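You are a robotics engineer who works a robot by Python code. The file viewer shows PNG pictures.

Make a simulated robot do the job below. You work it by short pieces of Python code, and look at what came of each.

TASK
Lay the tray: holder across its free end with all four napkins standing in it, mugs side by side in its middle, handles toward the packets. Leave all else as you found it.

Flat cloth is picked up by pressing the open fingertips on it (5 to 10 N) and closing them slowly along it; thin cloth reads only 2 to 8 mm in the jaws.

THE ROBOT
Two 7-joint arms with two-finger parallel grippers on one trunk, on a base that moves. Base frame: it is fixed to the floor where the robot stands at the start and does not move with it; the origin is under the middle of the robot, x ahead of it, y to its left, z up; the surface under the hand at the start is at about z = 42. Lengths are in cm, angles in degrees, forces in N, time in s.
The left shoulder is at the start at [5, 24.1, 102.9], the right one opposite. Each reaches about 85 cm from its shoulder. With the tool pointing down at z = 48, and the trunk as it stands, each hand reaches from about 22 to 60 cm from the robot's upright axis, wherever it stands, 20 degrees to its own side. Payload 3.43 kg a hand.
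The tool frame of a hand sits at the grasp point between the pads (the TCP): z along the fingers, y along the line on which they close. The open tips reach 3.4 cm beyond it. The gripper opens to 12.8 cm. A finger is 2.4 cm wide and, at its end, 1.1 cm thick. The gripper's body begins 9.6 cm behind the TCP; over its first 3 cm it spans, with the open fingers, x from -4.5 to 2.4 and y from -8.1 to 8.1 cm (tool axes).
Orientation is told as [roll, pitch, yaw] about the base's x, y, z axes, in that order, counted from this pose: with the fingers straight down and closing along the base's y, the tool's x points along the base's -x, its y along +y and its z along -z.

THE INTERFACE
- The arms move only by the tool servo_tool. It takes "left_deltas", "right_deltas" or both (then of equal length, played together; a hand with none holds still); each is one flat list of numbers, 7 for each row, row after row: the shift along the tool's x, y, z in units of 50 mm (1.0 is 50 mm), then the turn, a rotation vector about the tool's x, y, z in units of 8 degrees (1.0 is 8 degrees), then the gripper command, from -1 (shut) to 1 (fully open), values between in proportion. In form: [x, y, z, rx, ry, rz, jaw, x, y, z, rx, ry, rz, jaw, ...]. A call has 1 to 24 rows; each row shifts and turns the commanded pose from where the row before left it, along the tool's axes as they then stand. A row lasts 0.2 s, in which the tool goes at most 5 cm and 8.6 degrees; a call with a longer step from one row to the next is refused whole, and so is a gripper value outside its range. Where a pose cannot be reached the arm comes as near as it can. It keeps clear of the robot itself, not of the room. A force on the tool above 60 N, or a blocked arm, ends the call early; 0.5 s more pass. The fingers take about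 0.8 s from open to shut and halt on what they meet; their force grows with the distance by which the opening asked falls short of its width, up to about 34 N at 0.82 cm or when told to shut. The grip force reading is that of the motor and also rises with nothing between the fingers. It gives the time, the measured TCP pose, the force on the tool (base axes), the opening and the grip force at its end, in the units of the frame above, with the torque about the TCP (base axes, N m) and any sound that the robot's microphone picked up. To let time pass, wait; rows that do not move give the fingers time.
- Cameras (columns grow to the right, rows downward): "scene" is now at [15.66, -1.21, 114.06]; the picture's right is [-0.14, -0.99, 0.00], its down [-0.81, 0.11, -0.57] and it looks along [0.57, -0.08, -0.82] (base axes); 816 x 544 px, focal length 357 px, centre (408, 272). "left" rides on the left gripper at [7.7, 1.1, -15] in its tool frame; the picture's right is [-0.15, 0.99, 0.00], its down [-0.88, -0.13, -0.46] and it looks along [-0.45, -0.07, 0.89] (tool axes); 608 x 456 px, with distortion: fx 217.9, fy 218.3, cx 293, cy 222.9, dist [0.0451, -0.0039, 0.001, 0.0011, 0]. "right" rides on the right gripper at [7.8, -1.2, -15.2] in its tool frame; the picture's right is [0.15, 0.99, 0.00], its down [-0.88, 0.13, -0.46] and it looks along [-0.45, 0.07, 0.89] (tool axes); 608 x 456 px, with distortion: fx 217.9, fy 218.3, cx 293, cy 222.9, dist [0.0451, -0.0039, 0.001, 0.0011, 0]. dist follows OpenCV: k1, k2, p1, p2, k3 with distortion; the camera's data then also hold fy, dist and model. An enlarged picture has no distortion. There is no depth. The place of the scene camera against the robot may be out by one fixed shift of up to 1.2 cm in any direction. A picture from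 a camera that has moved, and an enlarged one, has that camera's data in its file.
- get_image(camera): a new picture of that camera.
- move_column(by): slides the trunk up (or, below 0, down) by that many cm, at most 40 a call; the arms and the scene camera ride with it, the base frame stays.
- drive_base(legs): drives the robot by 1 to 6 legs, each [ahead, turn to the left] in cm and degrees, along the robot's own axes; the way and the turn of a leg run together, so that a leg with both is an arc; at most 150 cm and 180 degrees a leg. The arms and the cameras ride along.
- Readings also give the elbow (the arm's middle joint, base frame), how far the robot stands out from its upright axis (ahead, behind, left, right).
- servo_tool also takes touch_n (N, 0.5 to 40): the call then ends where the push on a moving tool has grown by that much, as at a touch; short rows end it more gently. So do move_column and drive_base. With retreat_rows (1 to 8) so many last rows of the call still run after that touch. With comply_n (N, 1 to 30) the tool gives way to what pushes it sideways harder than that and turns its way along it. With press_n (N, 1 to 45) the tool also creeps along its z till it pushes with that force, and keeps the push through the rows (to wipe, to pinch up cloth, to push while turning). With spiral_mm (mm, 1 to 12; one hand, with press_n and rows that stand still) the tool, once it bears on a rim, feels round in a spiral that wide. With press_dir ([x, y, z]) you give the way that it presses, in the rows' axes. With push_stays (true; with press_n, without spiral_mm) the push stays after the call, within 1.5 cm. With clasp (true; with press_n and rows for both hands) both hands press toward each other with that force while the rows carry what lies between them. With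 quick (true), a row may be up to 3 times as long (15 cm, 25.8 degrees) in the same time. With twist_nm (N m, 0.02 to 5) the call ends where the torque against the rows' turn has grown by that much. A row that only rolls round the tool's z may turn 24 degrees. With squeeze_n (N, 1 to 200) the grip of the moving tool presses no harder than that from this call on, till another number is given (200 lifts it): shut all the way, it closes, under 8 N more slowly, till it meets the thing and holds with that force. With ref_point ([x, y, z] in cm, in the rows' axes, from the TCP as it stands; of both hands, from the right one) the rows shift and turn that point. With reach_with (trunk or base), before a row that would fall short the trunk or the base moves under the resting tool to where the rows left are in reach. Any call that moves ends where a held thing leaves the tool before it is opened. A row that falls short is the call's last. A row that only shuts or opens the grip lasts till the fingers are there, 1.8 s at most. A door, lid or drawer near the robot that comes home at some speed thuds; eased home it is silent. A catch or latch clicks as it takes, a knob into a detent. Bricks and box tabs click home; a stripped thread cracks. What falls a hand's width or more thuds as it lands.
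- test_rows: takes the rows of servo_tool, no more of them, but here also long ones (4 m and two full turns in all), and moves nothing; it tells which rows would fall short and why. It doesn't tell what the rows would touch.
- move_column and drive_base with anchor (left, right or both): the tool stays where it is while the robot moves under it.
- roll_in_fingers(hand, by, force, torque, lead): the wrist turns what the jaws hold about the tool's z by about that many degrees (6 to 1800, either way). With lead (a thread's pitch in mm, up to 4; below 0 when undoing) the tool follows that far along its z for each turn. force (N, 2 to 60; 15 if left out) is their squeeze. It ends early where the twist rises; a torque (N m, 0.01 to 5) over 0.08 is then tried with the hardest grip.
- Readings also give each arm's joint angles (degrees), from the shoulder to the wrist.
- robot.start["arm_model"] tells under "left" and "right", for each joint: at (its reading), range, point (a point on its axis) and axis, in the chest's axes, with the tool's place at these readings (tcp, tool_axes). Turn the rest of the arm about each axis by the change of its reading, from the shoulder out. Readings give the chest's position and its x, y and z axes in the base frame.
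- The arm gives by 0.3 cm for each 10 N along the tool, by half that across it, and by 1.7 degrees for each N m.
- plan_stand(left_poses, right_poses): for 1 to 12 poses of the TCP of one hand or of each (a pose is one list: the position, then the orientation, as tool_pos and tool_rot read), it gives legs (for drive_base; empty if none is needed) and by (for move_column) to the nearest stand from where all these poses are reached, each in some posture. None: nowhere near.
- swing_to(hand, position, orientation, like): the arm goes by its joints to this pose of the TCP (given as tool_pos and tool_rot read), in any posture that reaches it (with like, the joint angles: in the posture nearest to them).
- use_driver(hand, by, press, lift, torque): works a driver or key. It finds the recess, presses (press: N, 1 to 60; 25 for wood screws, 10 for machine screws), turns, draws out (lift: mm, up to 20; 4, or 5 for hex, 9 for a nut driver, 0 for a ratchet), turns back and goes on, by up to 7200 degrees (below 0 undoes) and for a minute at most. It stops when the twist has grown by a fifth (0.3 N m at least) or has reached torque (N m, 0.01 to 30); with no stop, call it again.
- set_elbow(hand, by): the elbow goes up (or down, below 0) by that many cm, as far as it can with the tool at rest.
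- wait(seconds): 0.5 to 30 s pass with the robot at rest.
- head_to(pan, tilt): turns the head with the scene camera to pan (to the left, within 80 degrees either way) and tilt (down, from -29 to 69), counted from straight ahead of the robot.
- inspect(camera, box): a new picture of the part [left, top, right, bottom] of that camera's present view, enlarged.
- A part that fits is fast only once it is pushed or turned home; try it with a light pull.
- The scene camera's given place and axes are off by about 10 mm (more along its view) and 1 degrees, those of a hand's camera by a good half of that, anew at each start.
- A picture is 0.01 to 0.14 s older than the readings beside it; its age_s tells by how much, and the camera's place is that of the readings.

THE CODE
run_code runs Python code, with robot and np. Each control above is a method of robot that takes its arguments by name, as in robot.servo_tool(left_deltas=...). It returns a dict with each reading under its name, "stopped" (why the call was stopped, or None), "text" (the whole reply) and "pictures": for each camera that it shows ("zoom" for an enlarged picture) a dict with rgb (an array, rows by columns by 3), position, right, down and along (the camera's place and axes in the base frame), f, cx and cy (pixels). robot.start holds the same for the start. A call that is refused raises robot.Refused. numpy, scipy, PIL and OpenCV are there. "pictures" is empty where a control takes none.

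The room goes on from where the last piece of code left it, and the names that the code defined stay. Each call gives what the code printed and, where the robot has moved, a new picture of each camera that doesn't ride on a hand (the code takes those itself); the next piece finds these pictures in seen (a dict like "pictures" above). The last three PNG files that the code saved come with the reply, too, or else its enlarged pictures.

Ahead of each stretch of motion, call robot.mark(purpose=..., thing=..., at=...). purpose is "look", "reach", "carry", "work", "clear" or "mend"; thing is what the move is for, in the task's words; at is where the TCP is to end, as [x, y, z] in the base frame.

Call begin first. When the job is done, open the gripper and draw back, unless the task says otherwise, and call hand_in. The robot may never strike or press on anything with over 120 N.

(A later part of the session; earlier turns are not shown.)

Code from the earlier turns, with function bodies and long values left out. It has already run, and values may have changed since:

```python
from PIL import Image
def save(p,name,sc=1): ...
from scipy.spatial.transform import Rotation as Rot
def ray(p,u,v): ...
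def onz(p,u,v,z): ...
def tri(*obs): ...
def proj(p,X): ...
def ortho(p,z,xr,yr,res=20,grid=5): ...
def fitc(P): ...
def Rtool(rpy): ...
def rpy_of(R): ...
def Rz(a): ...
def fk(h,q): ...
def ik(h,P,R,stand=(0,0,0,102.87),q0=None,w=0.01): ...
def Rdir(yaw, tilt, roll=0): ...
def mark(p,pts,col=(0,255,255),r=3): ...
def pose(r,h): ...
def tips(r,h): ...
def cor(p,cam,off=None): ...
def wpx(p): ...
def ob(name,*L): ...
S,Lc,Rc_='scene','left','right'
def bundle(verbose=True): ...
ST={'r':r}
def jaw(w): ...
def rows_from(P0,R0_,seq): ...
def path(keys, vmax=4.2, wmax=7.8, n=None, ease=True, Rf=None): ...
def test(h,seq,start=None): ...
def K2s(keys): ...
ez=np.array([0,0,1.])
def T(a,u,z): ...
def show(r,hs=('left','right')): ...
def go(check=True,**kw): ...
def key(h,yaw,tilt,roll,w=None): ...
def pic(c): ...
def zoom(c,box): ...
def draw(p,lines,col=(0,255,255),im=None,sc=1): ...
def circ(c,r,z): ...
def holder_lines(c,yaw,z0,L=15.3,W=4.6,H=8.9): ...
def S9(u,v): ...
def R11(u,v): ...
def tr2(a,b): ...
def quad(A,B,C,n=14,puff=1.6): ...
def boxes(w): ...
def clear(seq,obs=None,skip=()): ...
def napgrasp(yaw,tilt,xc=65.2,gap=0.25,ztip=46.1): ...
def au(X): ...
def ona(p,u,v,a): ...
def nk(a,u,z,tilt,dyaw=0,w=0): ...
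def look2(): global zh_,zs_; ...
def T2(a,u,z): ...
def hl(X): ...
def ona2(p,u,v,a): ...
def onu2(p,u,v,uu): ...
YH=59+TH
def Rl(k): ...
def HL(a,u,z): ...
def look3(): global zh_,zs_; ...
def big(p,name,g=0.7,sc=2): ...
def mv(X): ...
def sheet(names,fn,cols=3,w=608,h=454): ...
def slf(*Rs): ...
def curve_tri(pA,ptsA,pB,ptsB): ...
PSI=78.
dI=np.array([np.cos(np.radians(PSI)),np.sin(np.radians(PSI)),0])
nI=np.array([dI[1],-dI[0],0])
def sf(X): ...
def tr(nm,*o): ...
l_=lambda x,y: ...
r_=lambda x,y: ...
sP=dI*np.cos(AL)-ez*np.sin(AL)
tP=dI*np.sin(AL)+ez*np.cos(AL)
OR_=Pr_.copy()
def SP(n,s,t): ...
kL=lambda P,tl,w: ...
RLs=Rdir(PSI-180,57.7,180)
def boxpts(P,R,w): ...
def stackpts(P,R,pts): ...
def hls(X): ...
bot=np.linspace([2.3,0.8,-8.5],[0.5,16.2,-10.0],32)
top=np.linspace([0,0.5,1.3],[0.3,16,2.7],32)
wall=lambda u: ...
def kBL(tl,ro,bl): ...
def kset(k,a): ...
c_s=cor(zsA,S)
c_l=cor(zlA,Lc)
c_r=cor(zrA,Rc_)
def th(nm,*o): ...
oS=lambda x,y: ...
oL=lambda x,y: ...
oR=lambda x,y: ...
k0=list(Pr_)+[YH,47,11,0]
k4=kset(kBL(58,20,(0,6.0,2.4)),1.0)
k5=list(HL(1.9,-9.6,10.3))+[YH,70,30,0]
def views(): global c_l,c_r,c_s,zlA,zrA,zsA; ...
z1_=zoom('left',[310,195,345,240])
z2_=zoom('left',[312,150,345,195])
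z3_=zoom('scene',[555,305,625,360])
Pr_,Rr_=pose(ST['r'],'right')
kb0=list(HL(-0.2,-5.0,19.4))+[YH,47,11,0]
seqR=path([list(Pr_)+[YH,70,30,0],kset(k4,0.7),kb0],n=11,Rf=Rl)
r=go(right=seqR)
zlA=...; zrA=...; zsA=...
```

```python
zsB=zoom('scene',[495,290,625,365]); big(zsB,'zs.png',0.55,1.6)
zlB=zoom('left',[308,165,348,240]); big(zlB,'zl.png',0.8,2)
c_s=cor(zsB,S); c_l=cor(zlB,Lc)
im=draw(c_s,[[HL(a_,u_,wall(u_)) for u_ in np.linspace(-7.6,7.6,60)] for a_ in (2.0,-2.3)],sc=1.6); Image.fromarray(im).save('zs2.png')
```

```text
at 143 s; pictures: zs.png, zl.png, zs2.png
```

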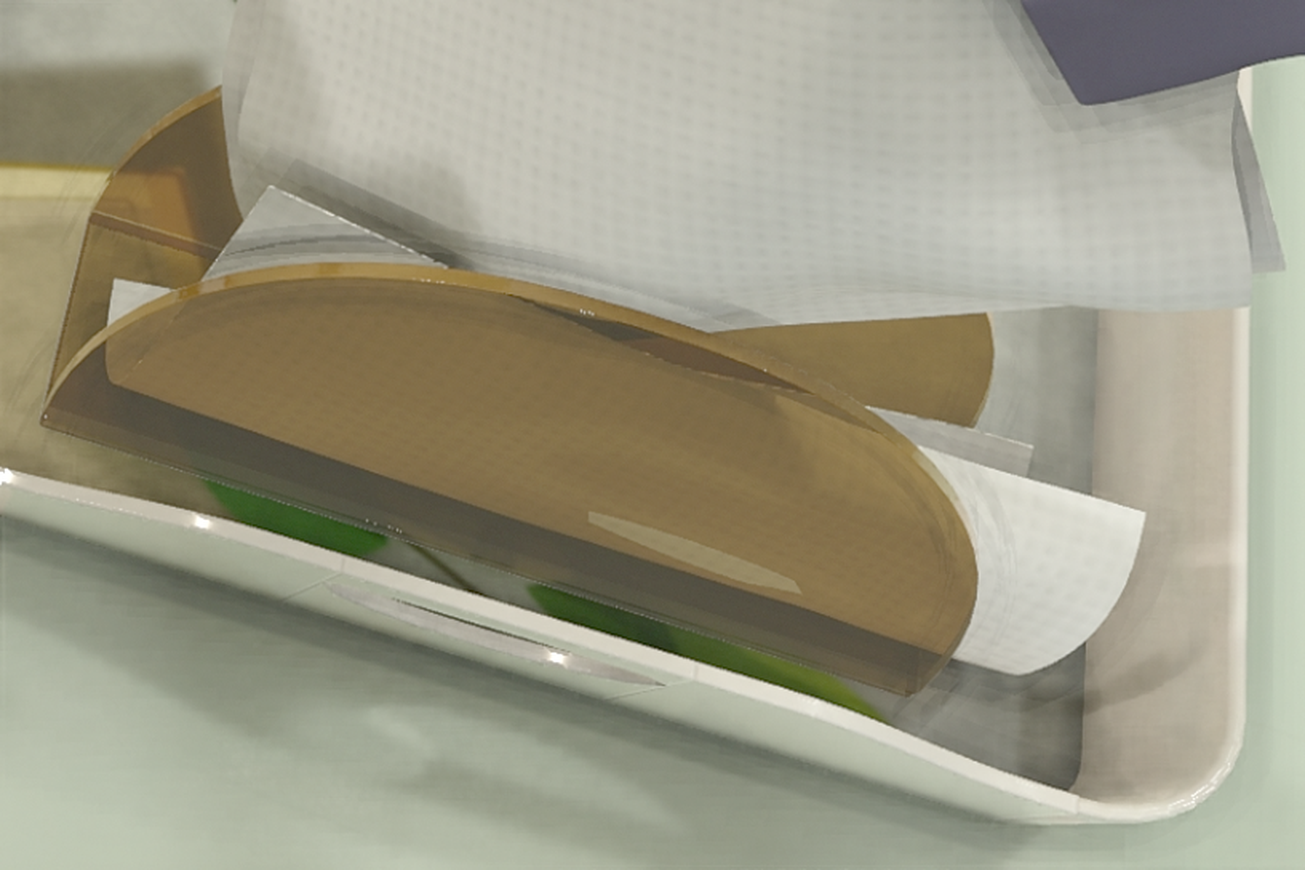

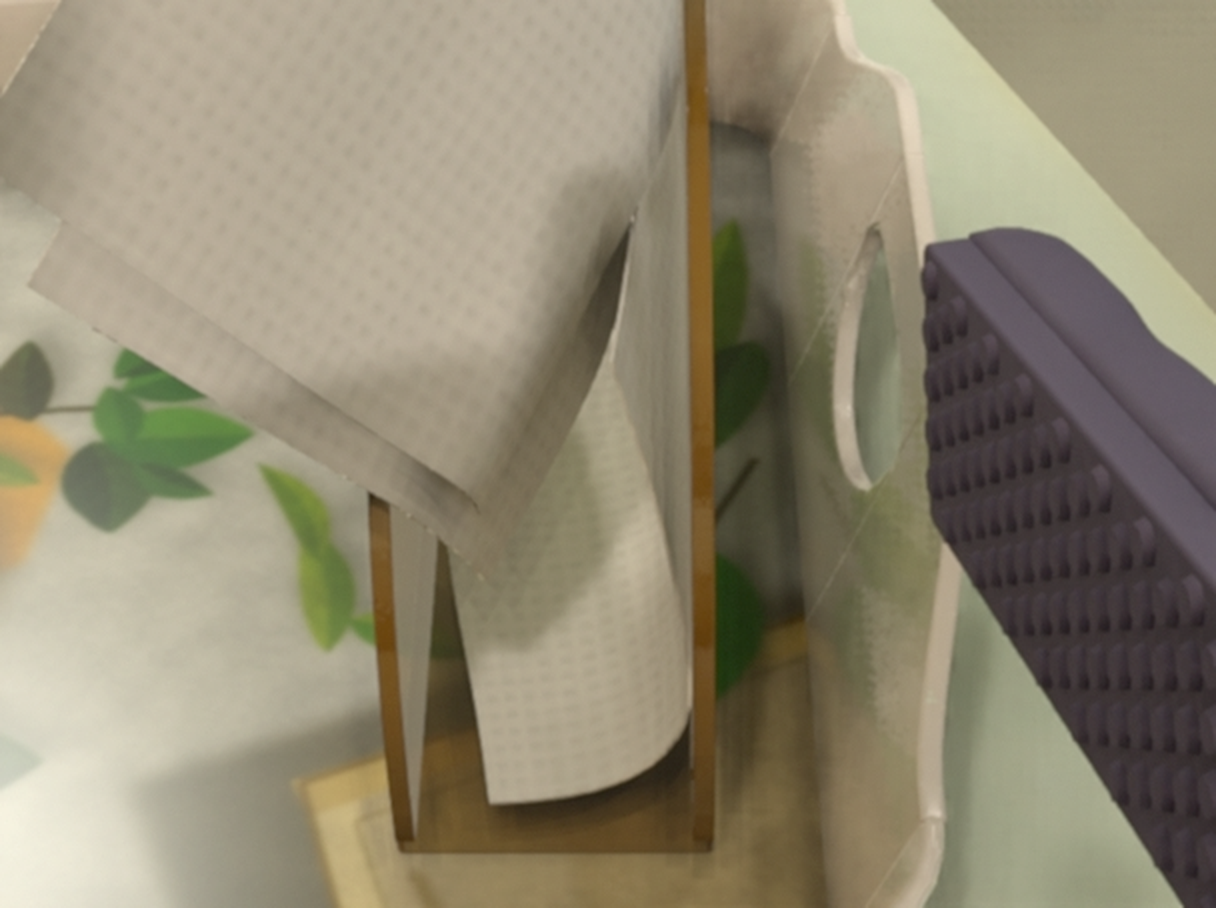

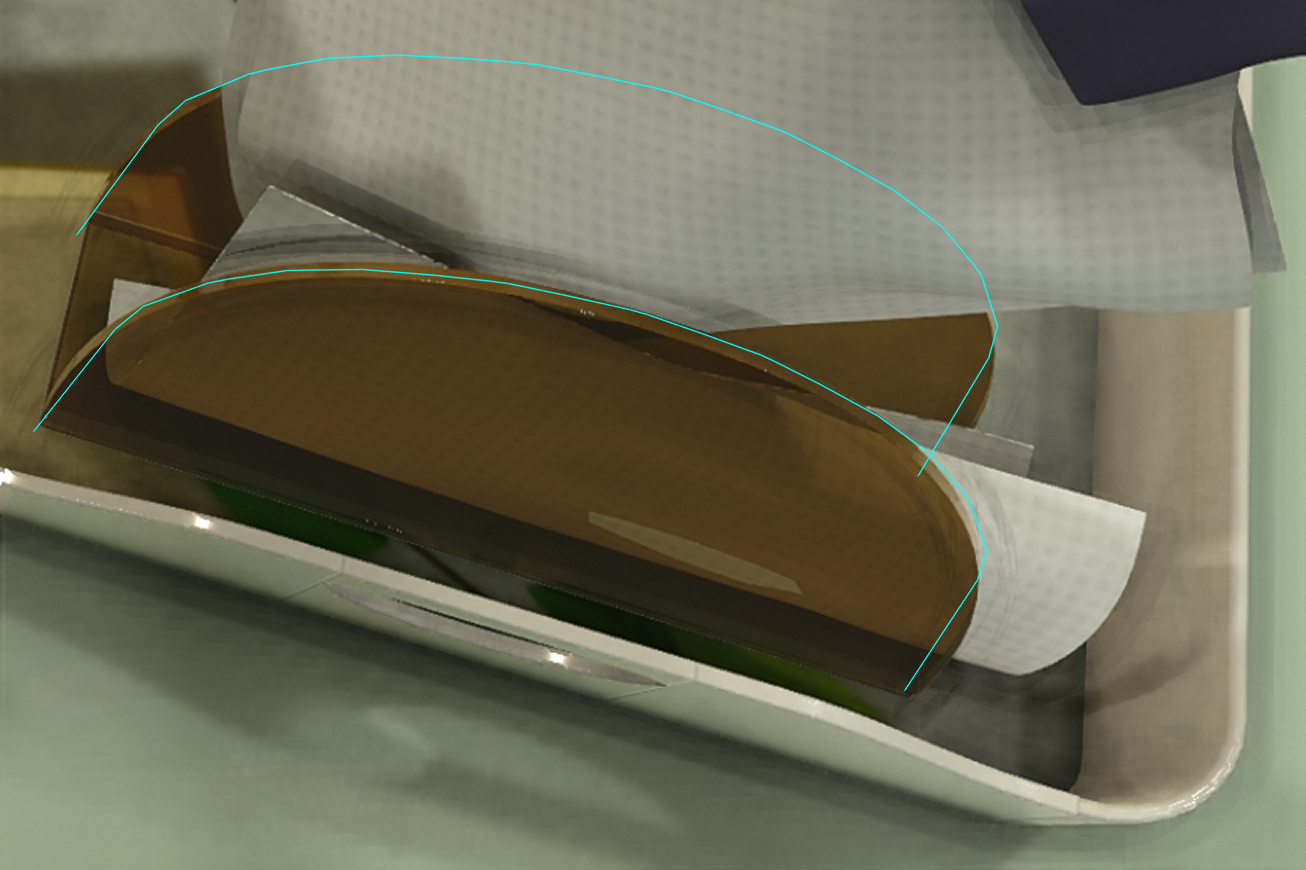

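```python
oS6=lambda x,y:(c_s,x/1.6,y/1.6)
th('n1 BL',oS6(114,279),oL(490,803))
for b in ((614,345),(620,290),(632,218)): th('n1 TL',oS6(272,186),oL(*b))
print('BR',hl(onz(c_s,1033/1.6,446/1.6,42.45)))
print('TR',[hl(onu2(c_s,1145/1.6,513/1.6,uu)) for uu in (-8.8,-9.0,-9.3,-9.6)])
qL=np.array(ST['r']['left_joint angles'])
for cz in (91,86):
  for yw,tl in ((YH-180,62),(YH-180,45),(YH-180,35),(-108,55),(-108,40)):
    R_=Rdir(yw,tl,180); P_=HL(-0.3,4.3,6.8)-R_[:,2]*3.4
    print(cz,round(yw),tl,hl(P_),ik('left',P_,R_,(0.13,0.39,0.2,cz),qL))
```

```text
n1 BL [0.85 6.86 0.71] [0.0, 0.0]
n1 TL [-1.21  5.59  8.24] [0.04, 0.04]
n1 TL [-1.46  5.59  8.95] [0.25, 0.25]
n1 TL [-1.81  5.62  9.88] [0.5, 0.5]
BR [ 3.06 -9.39  0.35]
TR [array([-1.43, -8.8 ,  6.25]), array([-1.13, -9.  ,  5.78]), array([-0.68, -9.3 ,  5.08]), array([-0.23, -9.6 ,  4.37])]
91 -116 62 [-0.3  7.3  8.4] (array([ 58., -21., -85.,  12., 134., -68.,  71.]), 1.73, array([29., 12., 76.]))
91 -116 45 [-0.3  6.7  9.2] (array([ 63., -21., -87.,  24., 116., -62.,  91.]), 0.4, array([30., 12., 78.]))
91 -116 35 [-0.3   6.25  9.59] (array([ 65., -21., -89.,  31., 104., -62., 105.]), 0.64, array([31., 12., 79.]))
91 -108 55 [-0.71  7.05  8.75] (array([ 48., -15., -58.,  36.,  90., -62.,  95.]), 0.0, array([28., 15., 72.]))
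91 -108 40 [-0.62  6.46  9.4 ] (array([ 53., -16., -66.,  42.,  78., -64., 114.]), 0.0, array([29., 14., 74.]))
86 -116 62 [-0.3  7.3  8.4] (array([ 59., -21., -66.,  16., 114., -72.,  78.]), 0.08, array([30., 12., 72.]))
86 -116 45 [-0.3  6.7  9.2] (array([ 59., -19., -62.,  35.,  87., -72., 102.]), 0.0, array([30., 13., 72.]))
86 -116 35 [-0.3   6.25  9.59] (array([ 63., -21., -68.,  37.,  82., -72., 111.]), 0.0, array([31., 12., 74.]))
86 -108 55 [-0.71  7.05  8.75] (array([ 49., -10., -58.,  49.,  87., -64., 107.]), 0.0, array([29., 17., 67.]))
86 -108 40 [-0.62  6.46  9.4 ] (array([ 56., -14., -64.,  51.,  76., -68., 122.]), 0.0, array([30., 15., 70.]))
at 143 s; pictures: none, as the robot has not moved
```

```python
Pr_,Rr_=pose(ST['r'],'right'); Pl_,Rl_=pose(ST['r'],'left')
NI=12
seqR=path([list(Pr_)+[YH,47,11,0],list(HL(0.0,-3.6,27))+[YH+1,29,4,0],list(OR_)+[PSI,14,0,0]],n=NI,Rf=Rl)
seqL=path([list(Pl_)+[-108,70,180,12.8],kL(SP(0.6,11,14),66,8),kL(SP(0.4,6.2,8.0),58,5.5)],n=NI)
print(clear(seqR),clear(seqL))
print([round(min(v[0] for v in clear([sl],obs={'rh':boxpts(sr[0],sr[1],0.3),'np':stackpts(sr[0],sr[1],top)}).values()),1) for sl,sr in zip(seqL,seqR)])
robot.mark(purpose='mend',thing='napkins',at=[float(x) for x in OR_])
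r=go(left=seqL,right=seqR)
if r is not None:
    zsA=zoom('scene',[480,170,690,365]); big(zsA,'zs.png',0.7,1.5)
    zlA=zoom('left',[230,100,350,280]); big(zlA,'zl.png',0.8,1.6)
    zrA=zoom('right',[220,110,380,270]); big(zrA,'zr.png',0.7,1.6)
```

```text
{'packets': (20.14, 'tip+1', 0), 'rim': (12.19, 'tip-1', 0), 'table': (16.62, 'tip+1', 0), 'stool': (30.05, 'tip-1', 0), 'holder': (7.91, 'tip+1', 0), 'mugs': (44.09, 'tip+1', 11)} {'packets': (18.43, 'tip-1', 0), 'rim': (13.55, 'tip+1', 0), 'table': (16.3, 'tip+1', 0), 'stool': (14.05, 'body', 0), 'holder': (14.35, 'tip+1', 0), 'mugs': (8.08, 'body', 0)}
[6.9, 7.7, 8.7, 9.7, 10.8, 11.6, 11.8, 11.1, 8.8, 6.4, 4.7, 3.7]
t 146.3 stopped None chest [0.04, 0.04, 91.53] base [0.13, 0.39, 0.2]
left [42.96, -18.01, 75.02] [0.2, 58.0, 77.8] F [-0.3, 0.1, 0.7] T [0.01, 0.0, -0.01] open 5.95 grip 0.1 q [58.1, 4.3, -53.4, 84.0, 88.4, -69.6, 139.3]
right [40.23, -27.46, 75.86] [0.3, 14.3, -102.0] F [-0.3, -0.5, 0.1] T [0.0, 0.04, -0.02] open 0.31 grip 21.0 q [86.9, 70.5, -72.3, 115.8, -77.2, 91.4, -31.3]
["left joints allow a turn about the tool's z of: [310.0, -30.0]", "right joints allow a turn about the tool's z of: [200.0, -140.0]"]
at 146 s; pictures: scene, zs.png, zl.png, zr.png
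```

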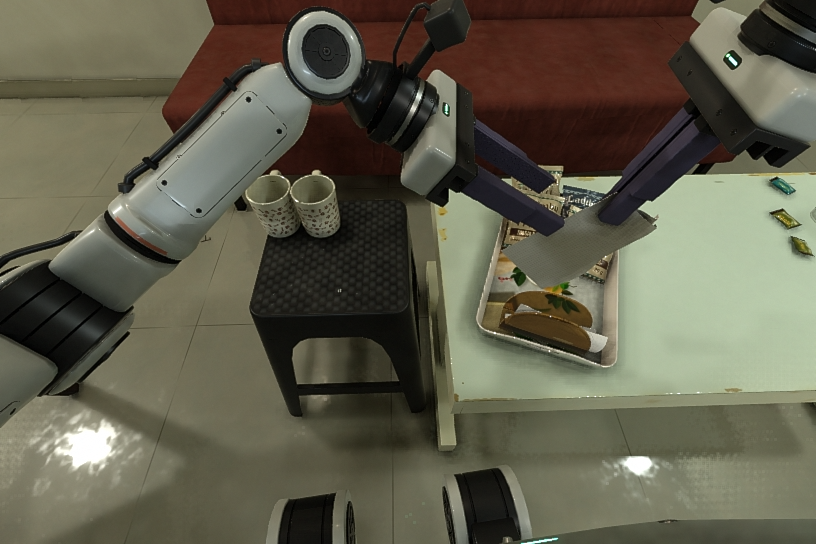

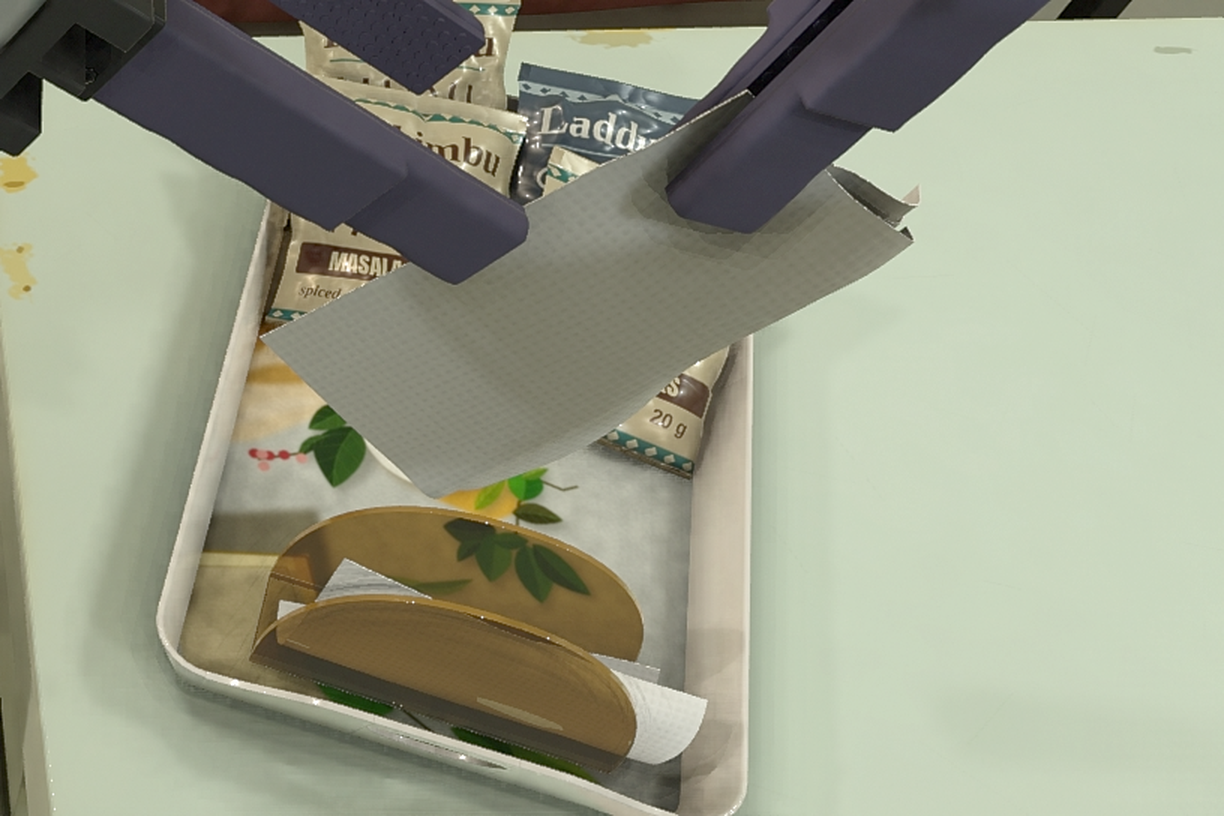

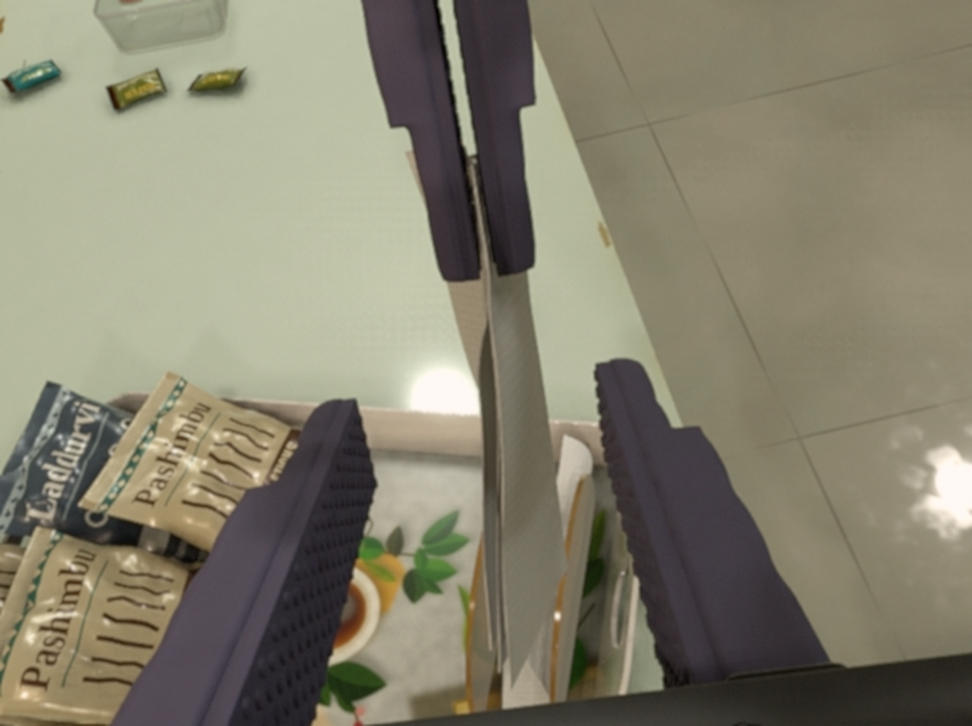

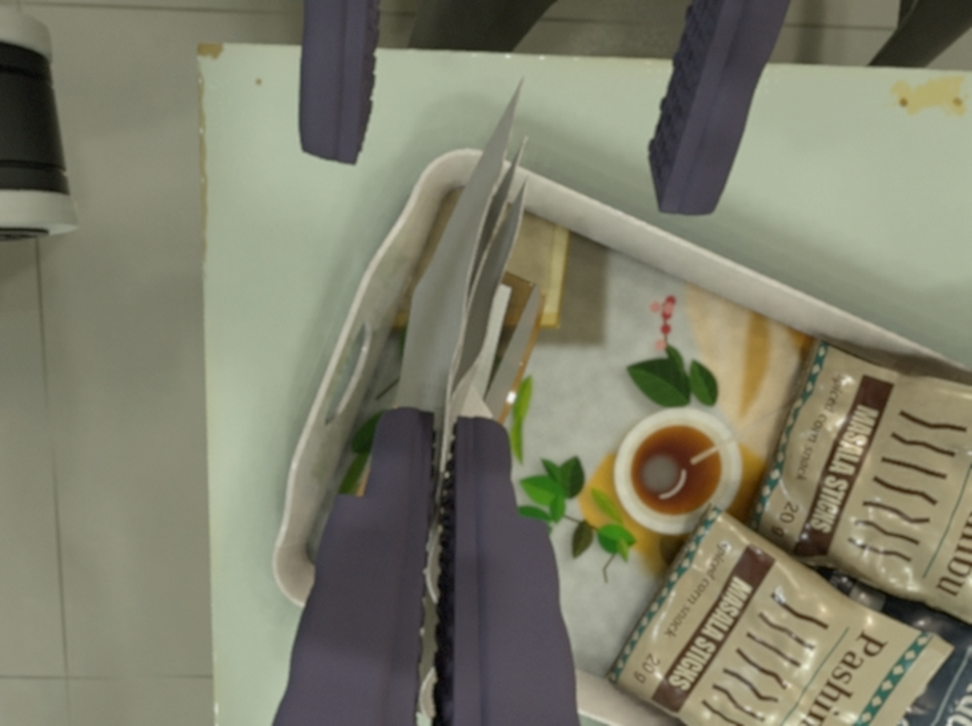

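```python
Pr_,Rr_=pose(ST['r'],'right'); Pl_,Rl_=pose(ST['r'],'left'); OR_=Pr_.copy()
seqA=path([kL(Pl_,58,5.5),kL(SP(0.4,5.9,1.0),57.7,5),kL(SP(0.3,5.7,-6.2),57.7,4.5)],vmax=3.0)
seqB=[(SP(0.1,5.7,-6.2),RLs,jaw(0)),(SP(0.0,5.7,-6.2),RLs,jaw(0)),(SP(0,5.7,-6.2),RLs,jaw(0)),(SP(0,5.7,-6.2),RLs,jaw(0))]
print(clear(seqA+seqB,obs={'righthand':boxpts(Pr_,Rr_,0.3)}))
robot.mark(purpose='mend',thing='napkins',at=[float(x) for x in seqB[-1][0]])
r=go(left=seqA+seqB,squeeze_n=20)
Pl_,Rl_=pose(ST['r'],'left'); print(((Pl_-OR_)@np.c_[nI,sP,tP]).round(2))
z2=zoom('scene',[490,160,690,295]); big(z2,'zs.png',0.8,1.4)
qL=np.array(r['left_joint angles']); qR=np.array(r['right_joint angles']); stand=(0.13,0.39,0.2,r['chest position'][2])
for tl in (80,92,105):
  for PL in ([40,-24,72],[40,-20,74]):
    PL=np.array(PL,float); R_=Rdir(PSI-180,tl,180); PRr=PL+R_[:,2]*2.0-R_[:,0]*3.5
    print(tl,PL,ik('left',PL,R_,stand,qL),ik('right',PRr,Rdir(PSI,180-tl,180),stand,qR)[:2],ik('right',PRr-dI*10,Rdir(PSI,180-tl,180),stand,qR)[:2])
for tl in (-15,0,15): print(tl,ik('right',HL(0,0,12),Rdir(YH,tl,180),stand,qR),ik('right',HL(0,0,24),Rdir(YH,tl,180),stand,qR))
```

```text
{'righthand': (0.89, 'fing+1', 10)}
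t 149.1 stopped None chest [0.08, 0.04, 90.82] base [0.13, 0.39, 0.2]
left [39.84, -29.69, 67.66] [-0.1, 57.3, 78.1] F [-0.4, 0.1, 0.5] T [-0.01, 0.01, 0.01] open 1.04 grip 0.2 q [54.6, -12.4, -61.3, 67.6, 79.2, -59.0, 136.6]
["left joints allow a turn about the tool's z of: [310.0, -30.0]"]
[ 0.08  5.72 -6.29]
80 [ 40. -24.  72.] (array([ 41.,  -4., -49.,  79.,  93., -57., 120.]), 0.0, array([26., 21., 68.])) (array([  27.,   73.,  -64.,   88.,    8.,   74., -131.]), 0.0) (array([  34.,   77.,  -74.,   73.,   12.,   92., -132.]), 0.0)
80 [ 40. -20.  74.] (array([ 40.,   2., -46.,  87.,  94., -60., 124.]), 0.0, array([26., 24., 68.])) (array([  28.,   74.,  -62.,   96.,    9.,   65., -130.]), 0.01) (array([  41.,   81.,  -82.,   85.,   14.,   84., -133.]), 0.0)
92 [ 40. -24.  72.] (array([ 33.,  -8., -41.,  74., 100., -59., 105.]), 0.0, array([23., 19., 66.])) (array([  44.,   81.,  -79.,   94.,    4.,   66., -126.]), 0.01) (array([  50.,   85.,  -88.,   79.,    6.,   84., -128.]), 0.0)
92 [ 40. -20.  74.] (array([ 32.,  -2., -40.,  82., 101., -61., 110.]), 0.0, array([23., 22., 65.])) (array([  46.,   82.,  -78.,  103.,    4.,   58., -124.]), 0.01) (array([  57.,   87.,  -92.,   90.,    6.,   76., -126.]), 0.0)
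105 [ 40. -24.  72.] (array([ 27., -15., -33.,  65., 108., -66.,  89.]), 0.0, array([20., 16., 65.])) (array([  60.,   87.,  -88.,  101.,   -9.,   58., -113.]), 0.0) (array([  66.,   91.,  -96.,   86.,   -7.,   76., -117.]), 0.0)
105 [ 40. -20.  74.] (array([ 26.,  -9., -32.,  75., 108., -66.,  96.]), 0.0, array([20., 19., 64.])) (array([  61.,   87.,  -85.,  109.,  -11.,   51., -107.]), 0.01) (array([  72.,   93.,  -98.,   96.,   -9.,   69., -113.]), 0.0)
-15 (array([  72.,   51.,  -92.,  103., -108.,   92.,   -9.]), 0.0, array([ 25., -46.,  84.])) (array([ 84.,  54., -86., 109., -96., 105.,  -8.]), 0.0, array([ 25., -47.,  89.]))
0 (array([  68.,   62.,  -87.,  109., -106.,   78.,  -14.]), 0.0, array([ 20., -50.,  85.])) (array([ 81.,  65., -81., 115., -93.,  92., -14.]), 0.0, array([ 20., -51.,  89.]))
15 (array([ 64.,  72., -86., 112., -99.,  60., -24.]), 0.0, array([ 16., -53.,  86.])) (array([ 77.,  76., -79., 118., -88.,  76., -22.]), 0.0, array([ 15., -53.,  89.]))
at 149 s; pictures: scene, zs.png
```

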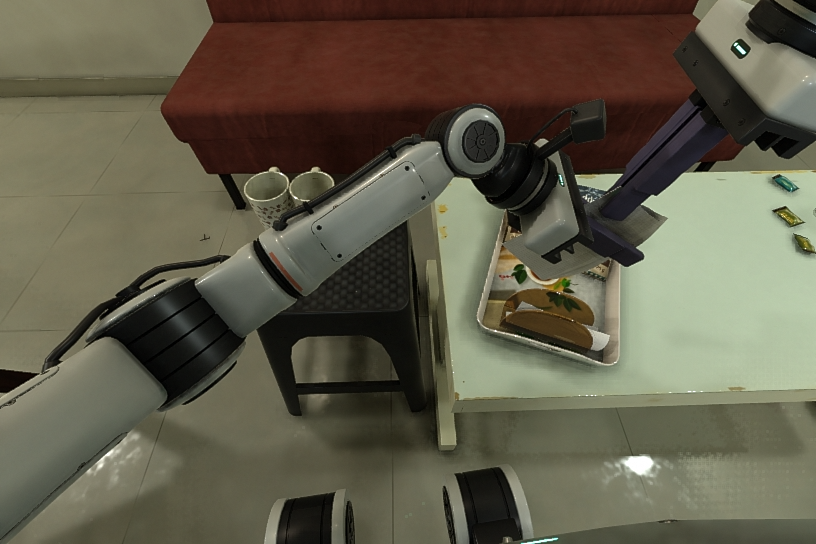

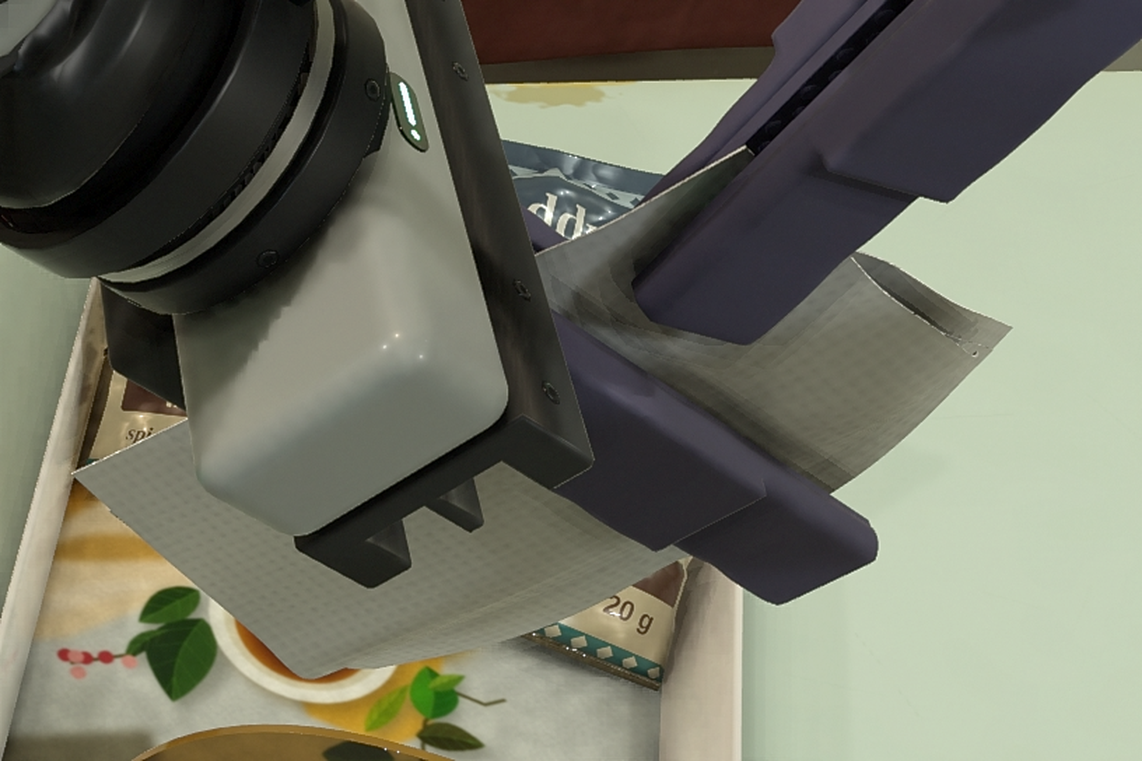

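```python
g=robot.get_image(camera='left'); print({k_:v_ for k_,v_ in g.items() if k_ not in ('pictures','text')}); print(g['text'][:600])
big(g['pictures']['left'],'l.png',0.7,1.5)
```

```text
{'stopped': None, 'taken': ''}
taken
at 150 s; pictures: l.png
```

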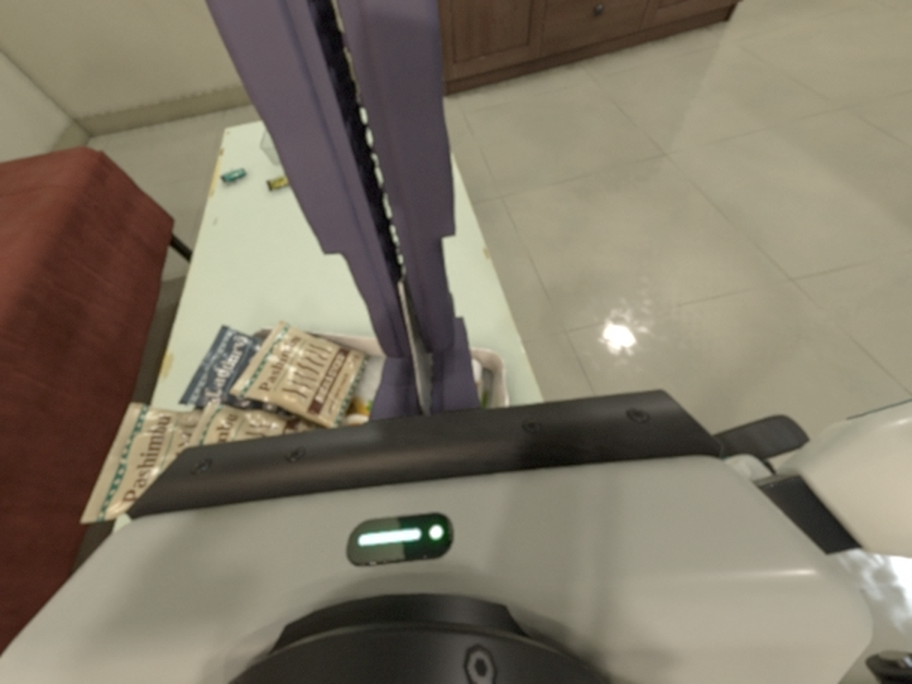

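```python
r=robot.wait(seconds=0.5); ST['r']=r; show(r,['left','right'])
assert r['left_gripper_force']>10 and r['left_opening']<0.5
Pr_,Rr_=pose(r,'right'); Pl_,Rl_=pose(r,'left')
PL2=np.array([40.5,-22.,73.]); RL2=Rdir(PSI-180,95,180); RR2=Rdir(PSI,85,180)
PR2=PL2+RL2[:,2]*9.3-RL2[:,0]*3.5
kR=lambda P,tl,w:list(P)+[PSI,tl,180,w]
zR=Rr_[:,2]
pre=[(Pr_,Rr_,jaw(2.5)),(Pr_,Rr_,jaw(2.5)),(Pr_-zR*0.4,Rr_,jaw(2.5))]
seqR=pre+path([kR(Pr_-zR*0.4,14.3,2.5),kR(Pr_-zR*4.5-dI*1.0,20,3),kR(PR2-dI*1.5+ez*7.5,52,4),kR(PR2,85,4.5)],n=15)
seqL=[(Pl_,Rl_,-1.)]*5+path([kL(Pl_,57.3,0),kL(PL2,95,0)],n=13)
# napkin outline in the left tool's frame
outl=np.vstack([np.linspace(a,b,12) for a,b in (([0,0.5,1.3],[0,16,2.7]),([0,16,2.7],[0,16.2,-10.3]),([0,16.2,-10.3],[0.7,0.6,-9.2]),([0.7,0.6,-9.2],[0,0.5,1.3]))])
outL=(np.array([SP(*p) for p in outl])-Pl_)@Rl_
for sl,sr in list(zip(seqL,seqR))[3:]:
    c_=clear([sr],obs={'lh':boxpts(sl[0],sl[1],0.3),'np':sl[0]+outL@sl[1].T}); print(c_['lh'][:2],c_['np'][:2],end=' | ')
print(clear(seqR),clear(seqL))
robot.mark(purpose='mend',thing='napkins',at=[float(x) for x in PR2])
r=go(left=seqL,right=seqR)
if r is not None:
    zsA=zoom('scene',[450,160,690,320]); big(zsA,'zs.png',0.7,1.5)
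    zrA=zoom('right',[220,90,380,280]); big(zrA,'zr.png',0.7,1.8)
```

```text
t 150.7 stopped None chest [0.08, 0.04, 90.82] base [0.13, 0.39, 0.2]
left [39.81, -29.68, 67.65] [0.0, 57.4, 78.2] F [0.1, 1.1, -0.5] T [0.02, 0.02, -0.04] open 0.37 grip 21.3 q [54.6, -12.5, -61.2, 67.6, 79.3, -59.1, 136.5]
right [40.21, -27.45, 75.86] [0.3, 14.3, -102.0] F [-1.3, 0.6, 0.0] T [0.0, 0.01, -0.01] open 0.32 grip 20.7 q [87.4, 70.1, -71.5, 115.4, -76.5, 92.5, -31.0]
(2.76, 'tip-1') (1.11, 'tip+1') | (4.61, 'tip-1') (1.91, 'tip+1') | (6.07, 'tip-1') (2.71, 'tip+1') | (6.74, 'tip+1') (3.0, 'tip+1') | (6.6, 'tip-1') (2.84, 'tip+1') | (6.18, 'tip+1') (2.4, 'tip+1') | (5.51, 'tip+1') (1.78, 'tip+1') | (4.65, 'tip+1') (1.35, 'tip+1') | (3.73, 'tip+1') (1.35, 'tip+1') | (2.91, 'tip+1') (1.56, 'tip+1') | (2.53, 'tip+1') (2.29, 'tip+1') | (2.38, 'tip+1') (2.88, 'tip+1') | (2.65, 'tip+1') (3.16, 'tip+1') | (2.75, 'tip+1') (3.17, 'tip+1') | (2.91, 'tip-1') (3.06, 'tip+1') | {'packets': (21.71, 'body', 17), 'rim': (20.68, 'body', 17), 'table': (24.68, 'body', 17), 'stool': (33.27, 'tip+1', 17), 'holder': (17.59, 'tip+1', 17), 'mugs': (43.63, 'tip+1', 1)} {'packets': (24.43, 'tip-1', 0), 'rim': (17.88, 'tip+1', 0), 'table': (22.81, 'tip-1', 4), 'stool': (20.38, 'wrist', 17), 'holder': (13.82, 'tip-1', 0), 'mugs': (18.15, 'wrist', 17)}
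t 155.0 stopped None chest [0.08, 0.04, 90.86] base [0.13, 0.39, 0.2]
left [40.52, -21.96, 72.83] [178.7, 84.8, -103.3] F [-0.1, 0.5, -0.3] T [0.01, -0.02, 0.0] open 0.37 grip 20.8 q [32.9, -4.1, -41.4, 75.4, 107.3, -59.3, 101.9]
right [38.42, -31.49, 70.43] [1.7, 84.9, -100.0] F [0.0, 0.3, 0.5] T [0.02, -0.01, 0.02] open 4.51 grip 0.1 q [59.7, 86.2, -92.6, 90.9, 2.3, 72.8, -122.9]
["left joints allow a turn about the tool's z of: [270.0, -90.0]", "right joints allow a turn about the tool's z of: [290.0, -50.0]"]
at 155 s; pictures: scene, zs.png, zr.png
```

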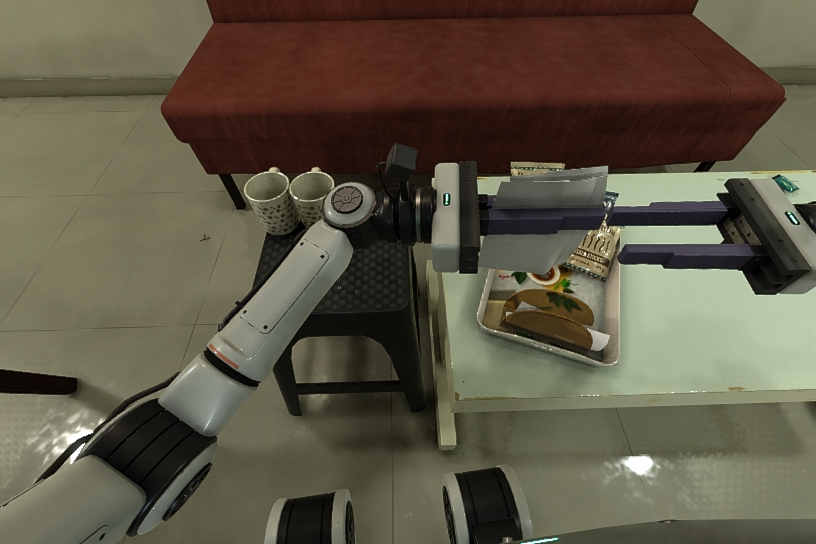

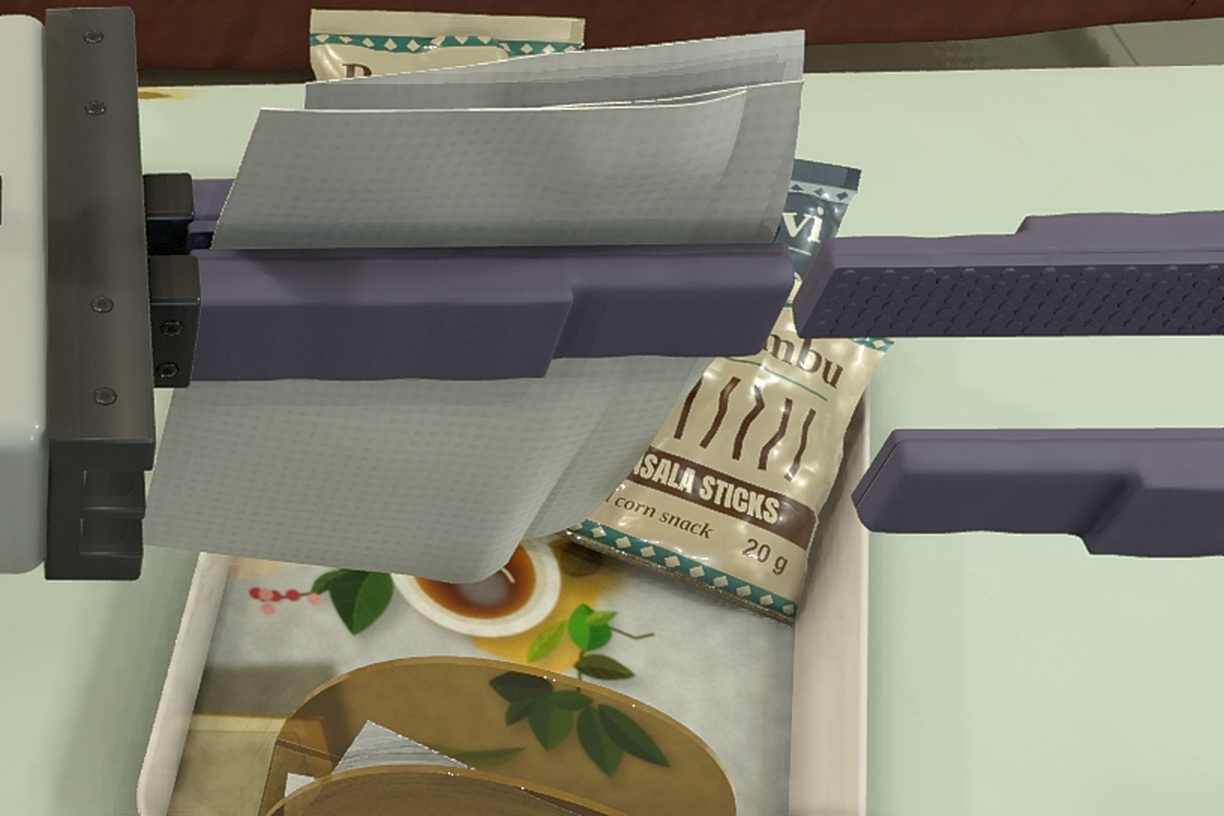

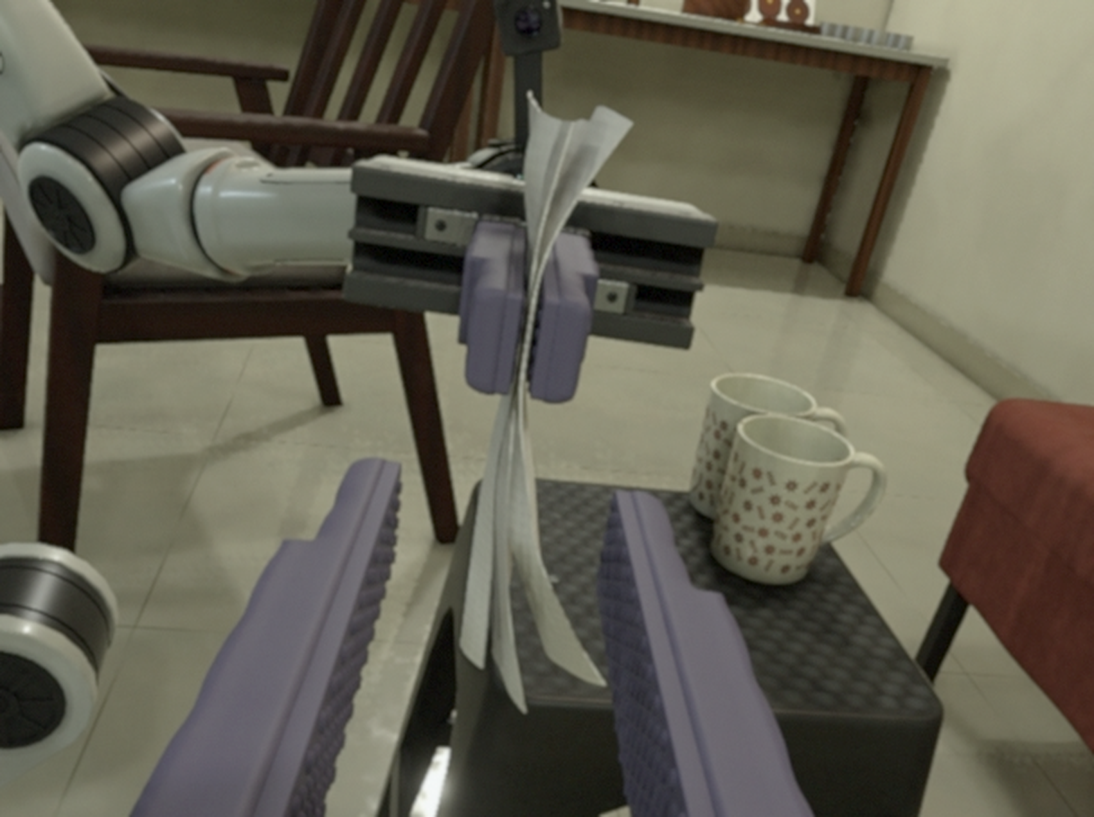

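```python
Pr_,Rr_=pose(ST['r'],'right'); Pl_,Rl_=pose(ST['r'],'left')
print(((Pr_-Pl_)@Rl_).round(2))
RR2=Rl_@np.diag([1.,-1.,-1.])
print(np.degrees(Rot.from_matrix(Rr_.T@RR2).as_rotvec()).round(1))
PR3=Pl_+Rl_@np.array([-3.25,0.0,2.2])
seqR=[(Pr_+(PR3-Pr_)*f,RR2,jaw(w)) for f,w in ((0.15,4.2),(0.42,4),(0.7,3.6),(0.92,3.2),(1,3))]+[(PR3,RR2,-1.)]*4
print(clear(seqR,obs={'lh':boxpts(Pl_,Rl_,0.37)}))
robot.mark(purpose='mend',thing='napkins',at=[float(x) for x in PR3])
r=go(right=seqR)
if r is not None:
    zsA=zoom('scene',[450,160,690,320]); big(zsA,'zs.png',0.7,1.5)
    zrA=zoom('right',[220,60,380,280]); big(zrA,'zr.png',0.7,1.8)
```

```text
[-3.27  0.07  9.5 ]
[-0.3 -0.1  0.3]
{'lh': (0.85, 'fing-1', 8)}
t 159.1 stopped None chest [0.08, 0.04, 90.86] base [0.13, 0.39, 0.2]
right [40.09, -24.23, 69.59] [-3.5, 84.9, -105.3] F [-2.0, 0.7, 0.6] T [0.01, -0.06, 0.04] open 0.34 grip 20.7 q [58.5, 81.4, -91.0, 98.9, 2.5, 59.8, -122.7]
["right joints allow a turn about the tool's z of: [300.0, -50.0]"]
at 159 s; pictures: scene, zs.png, zr.png
```

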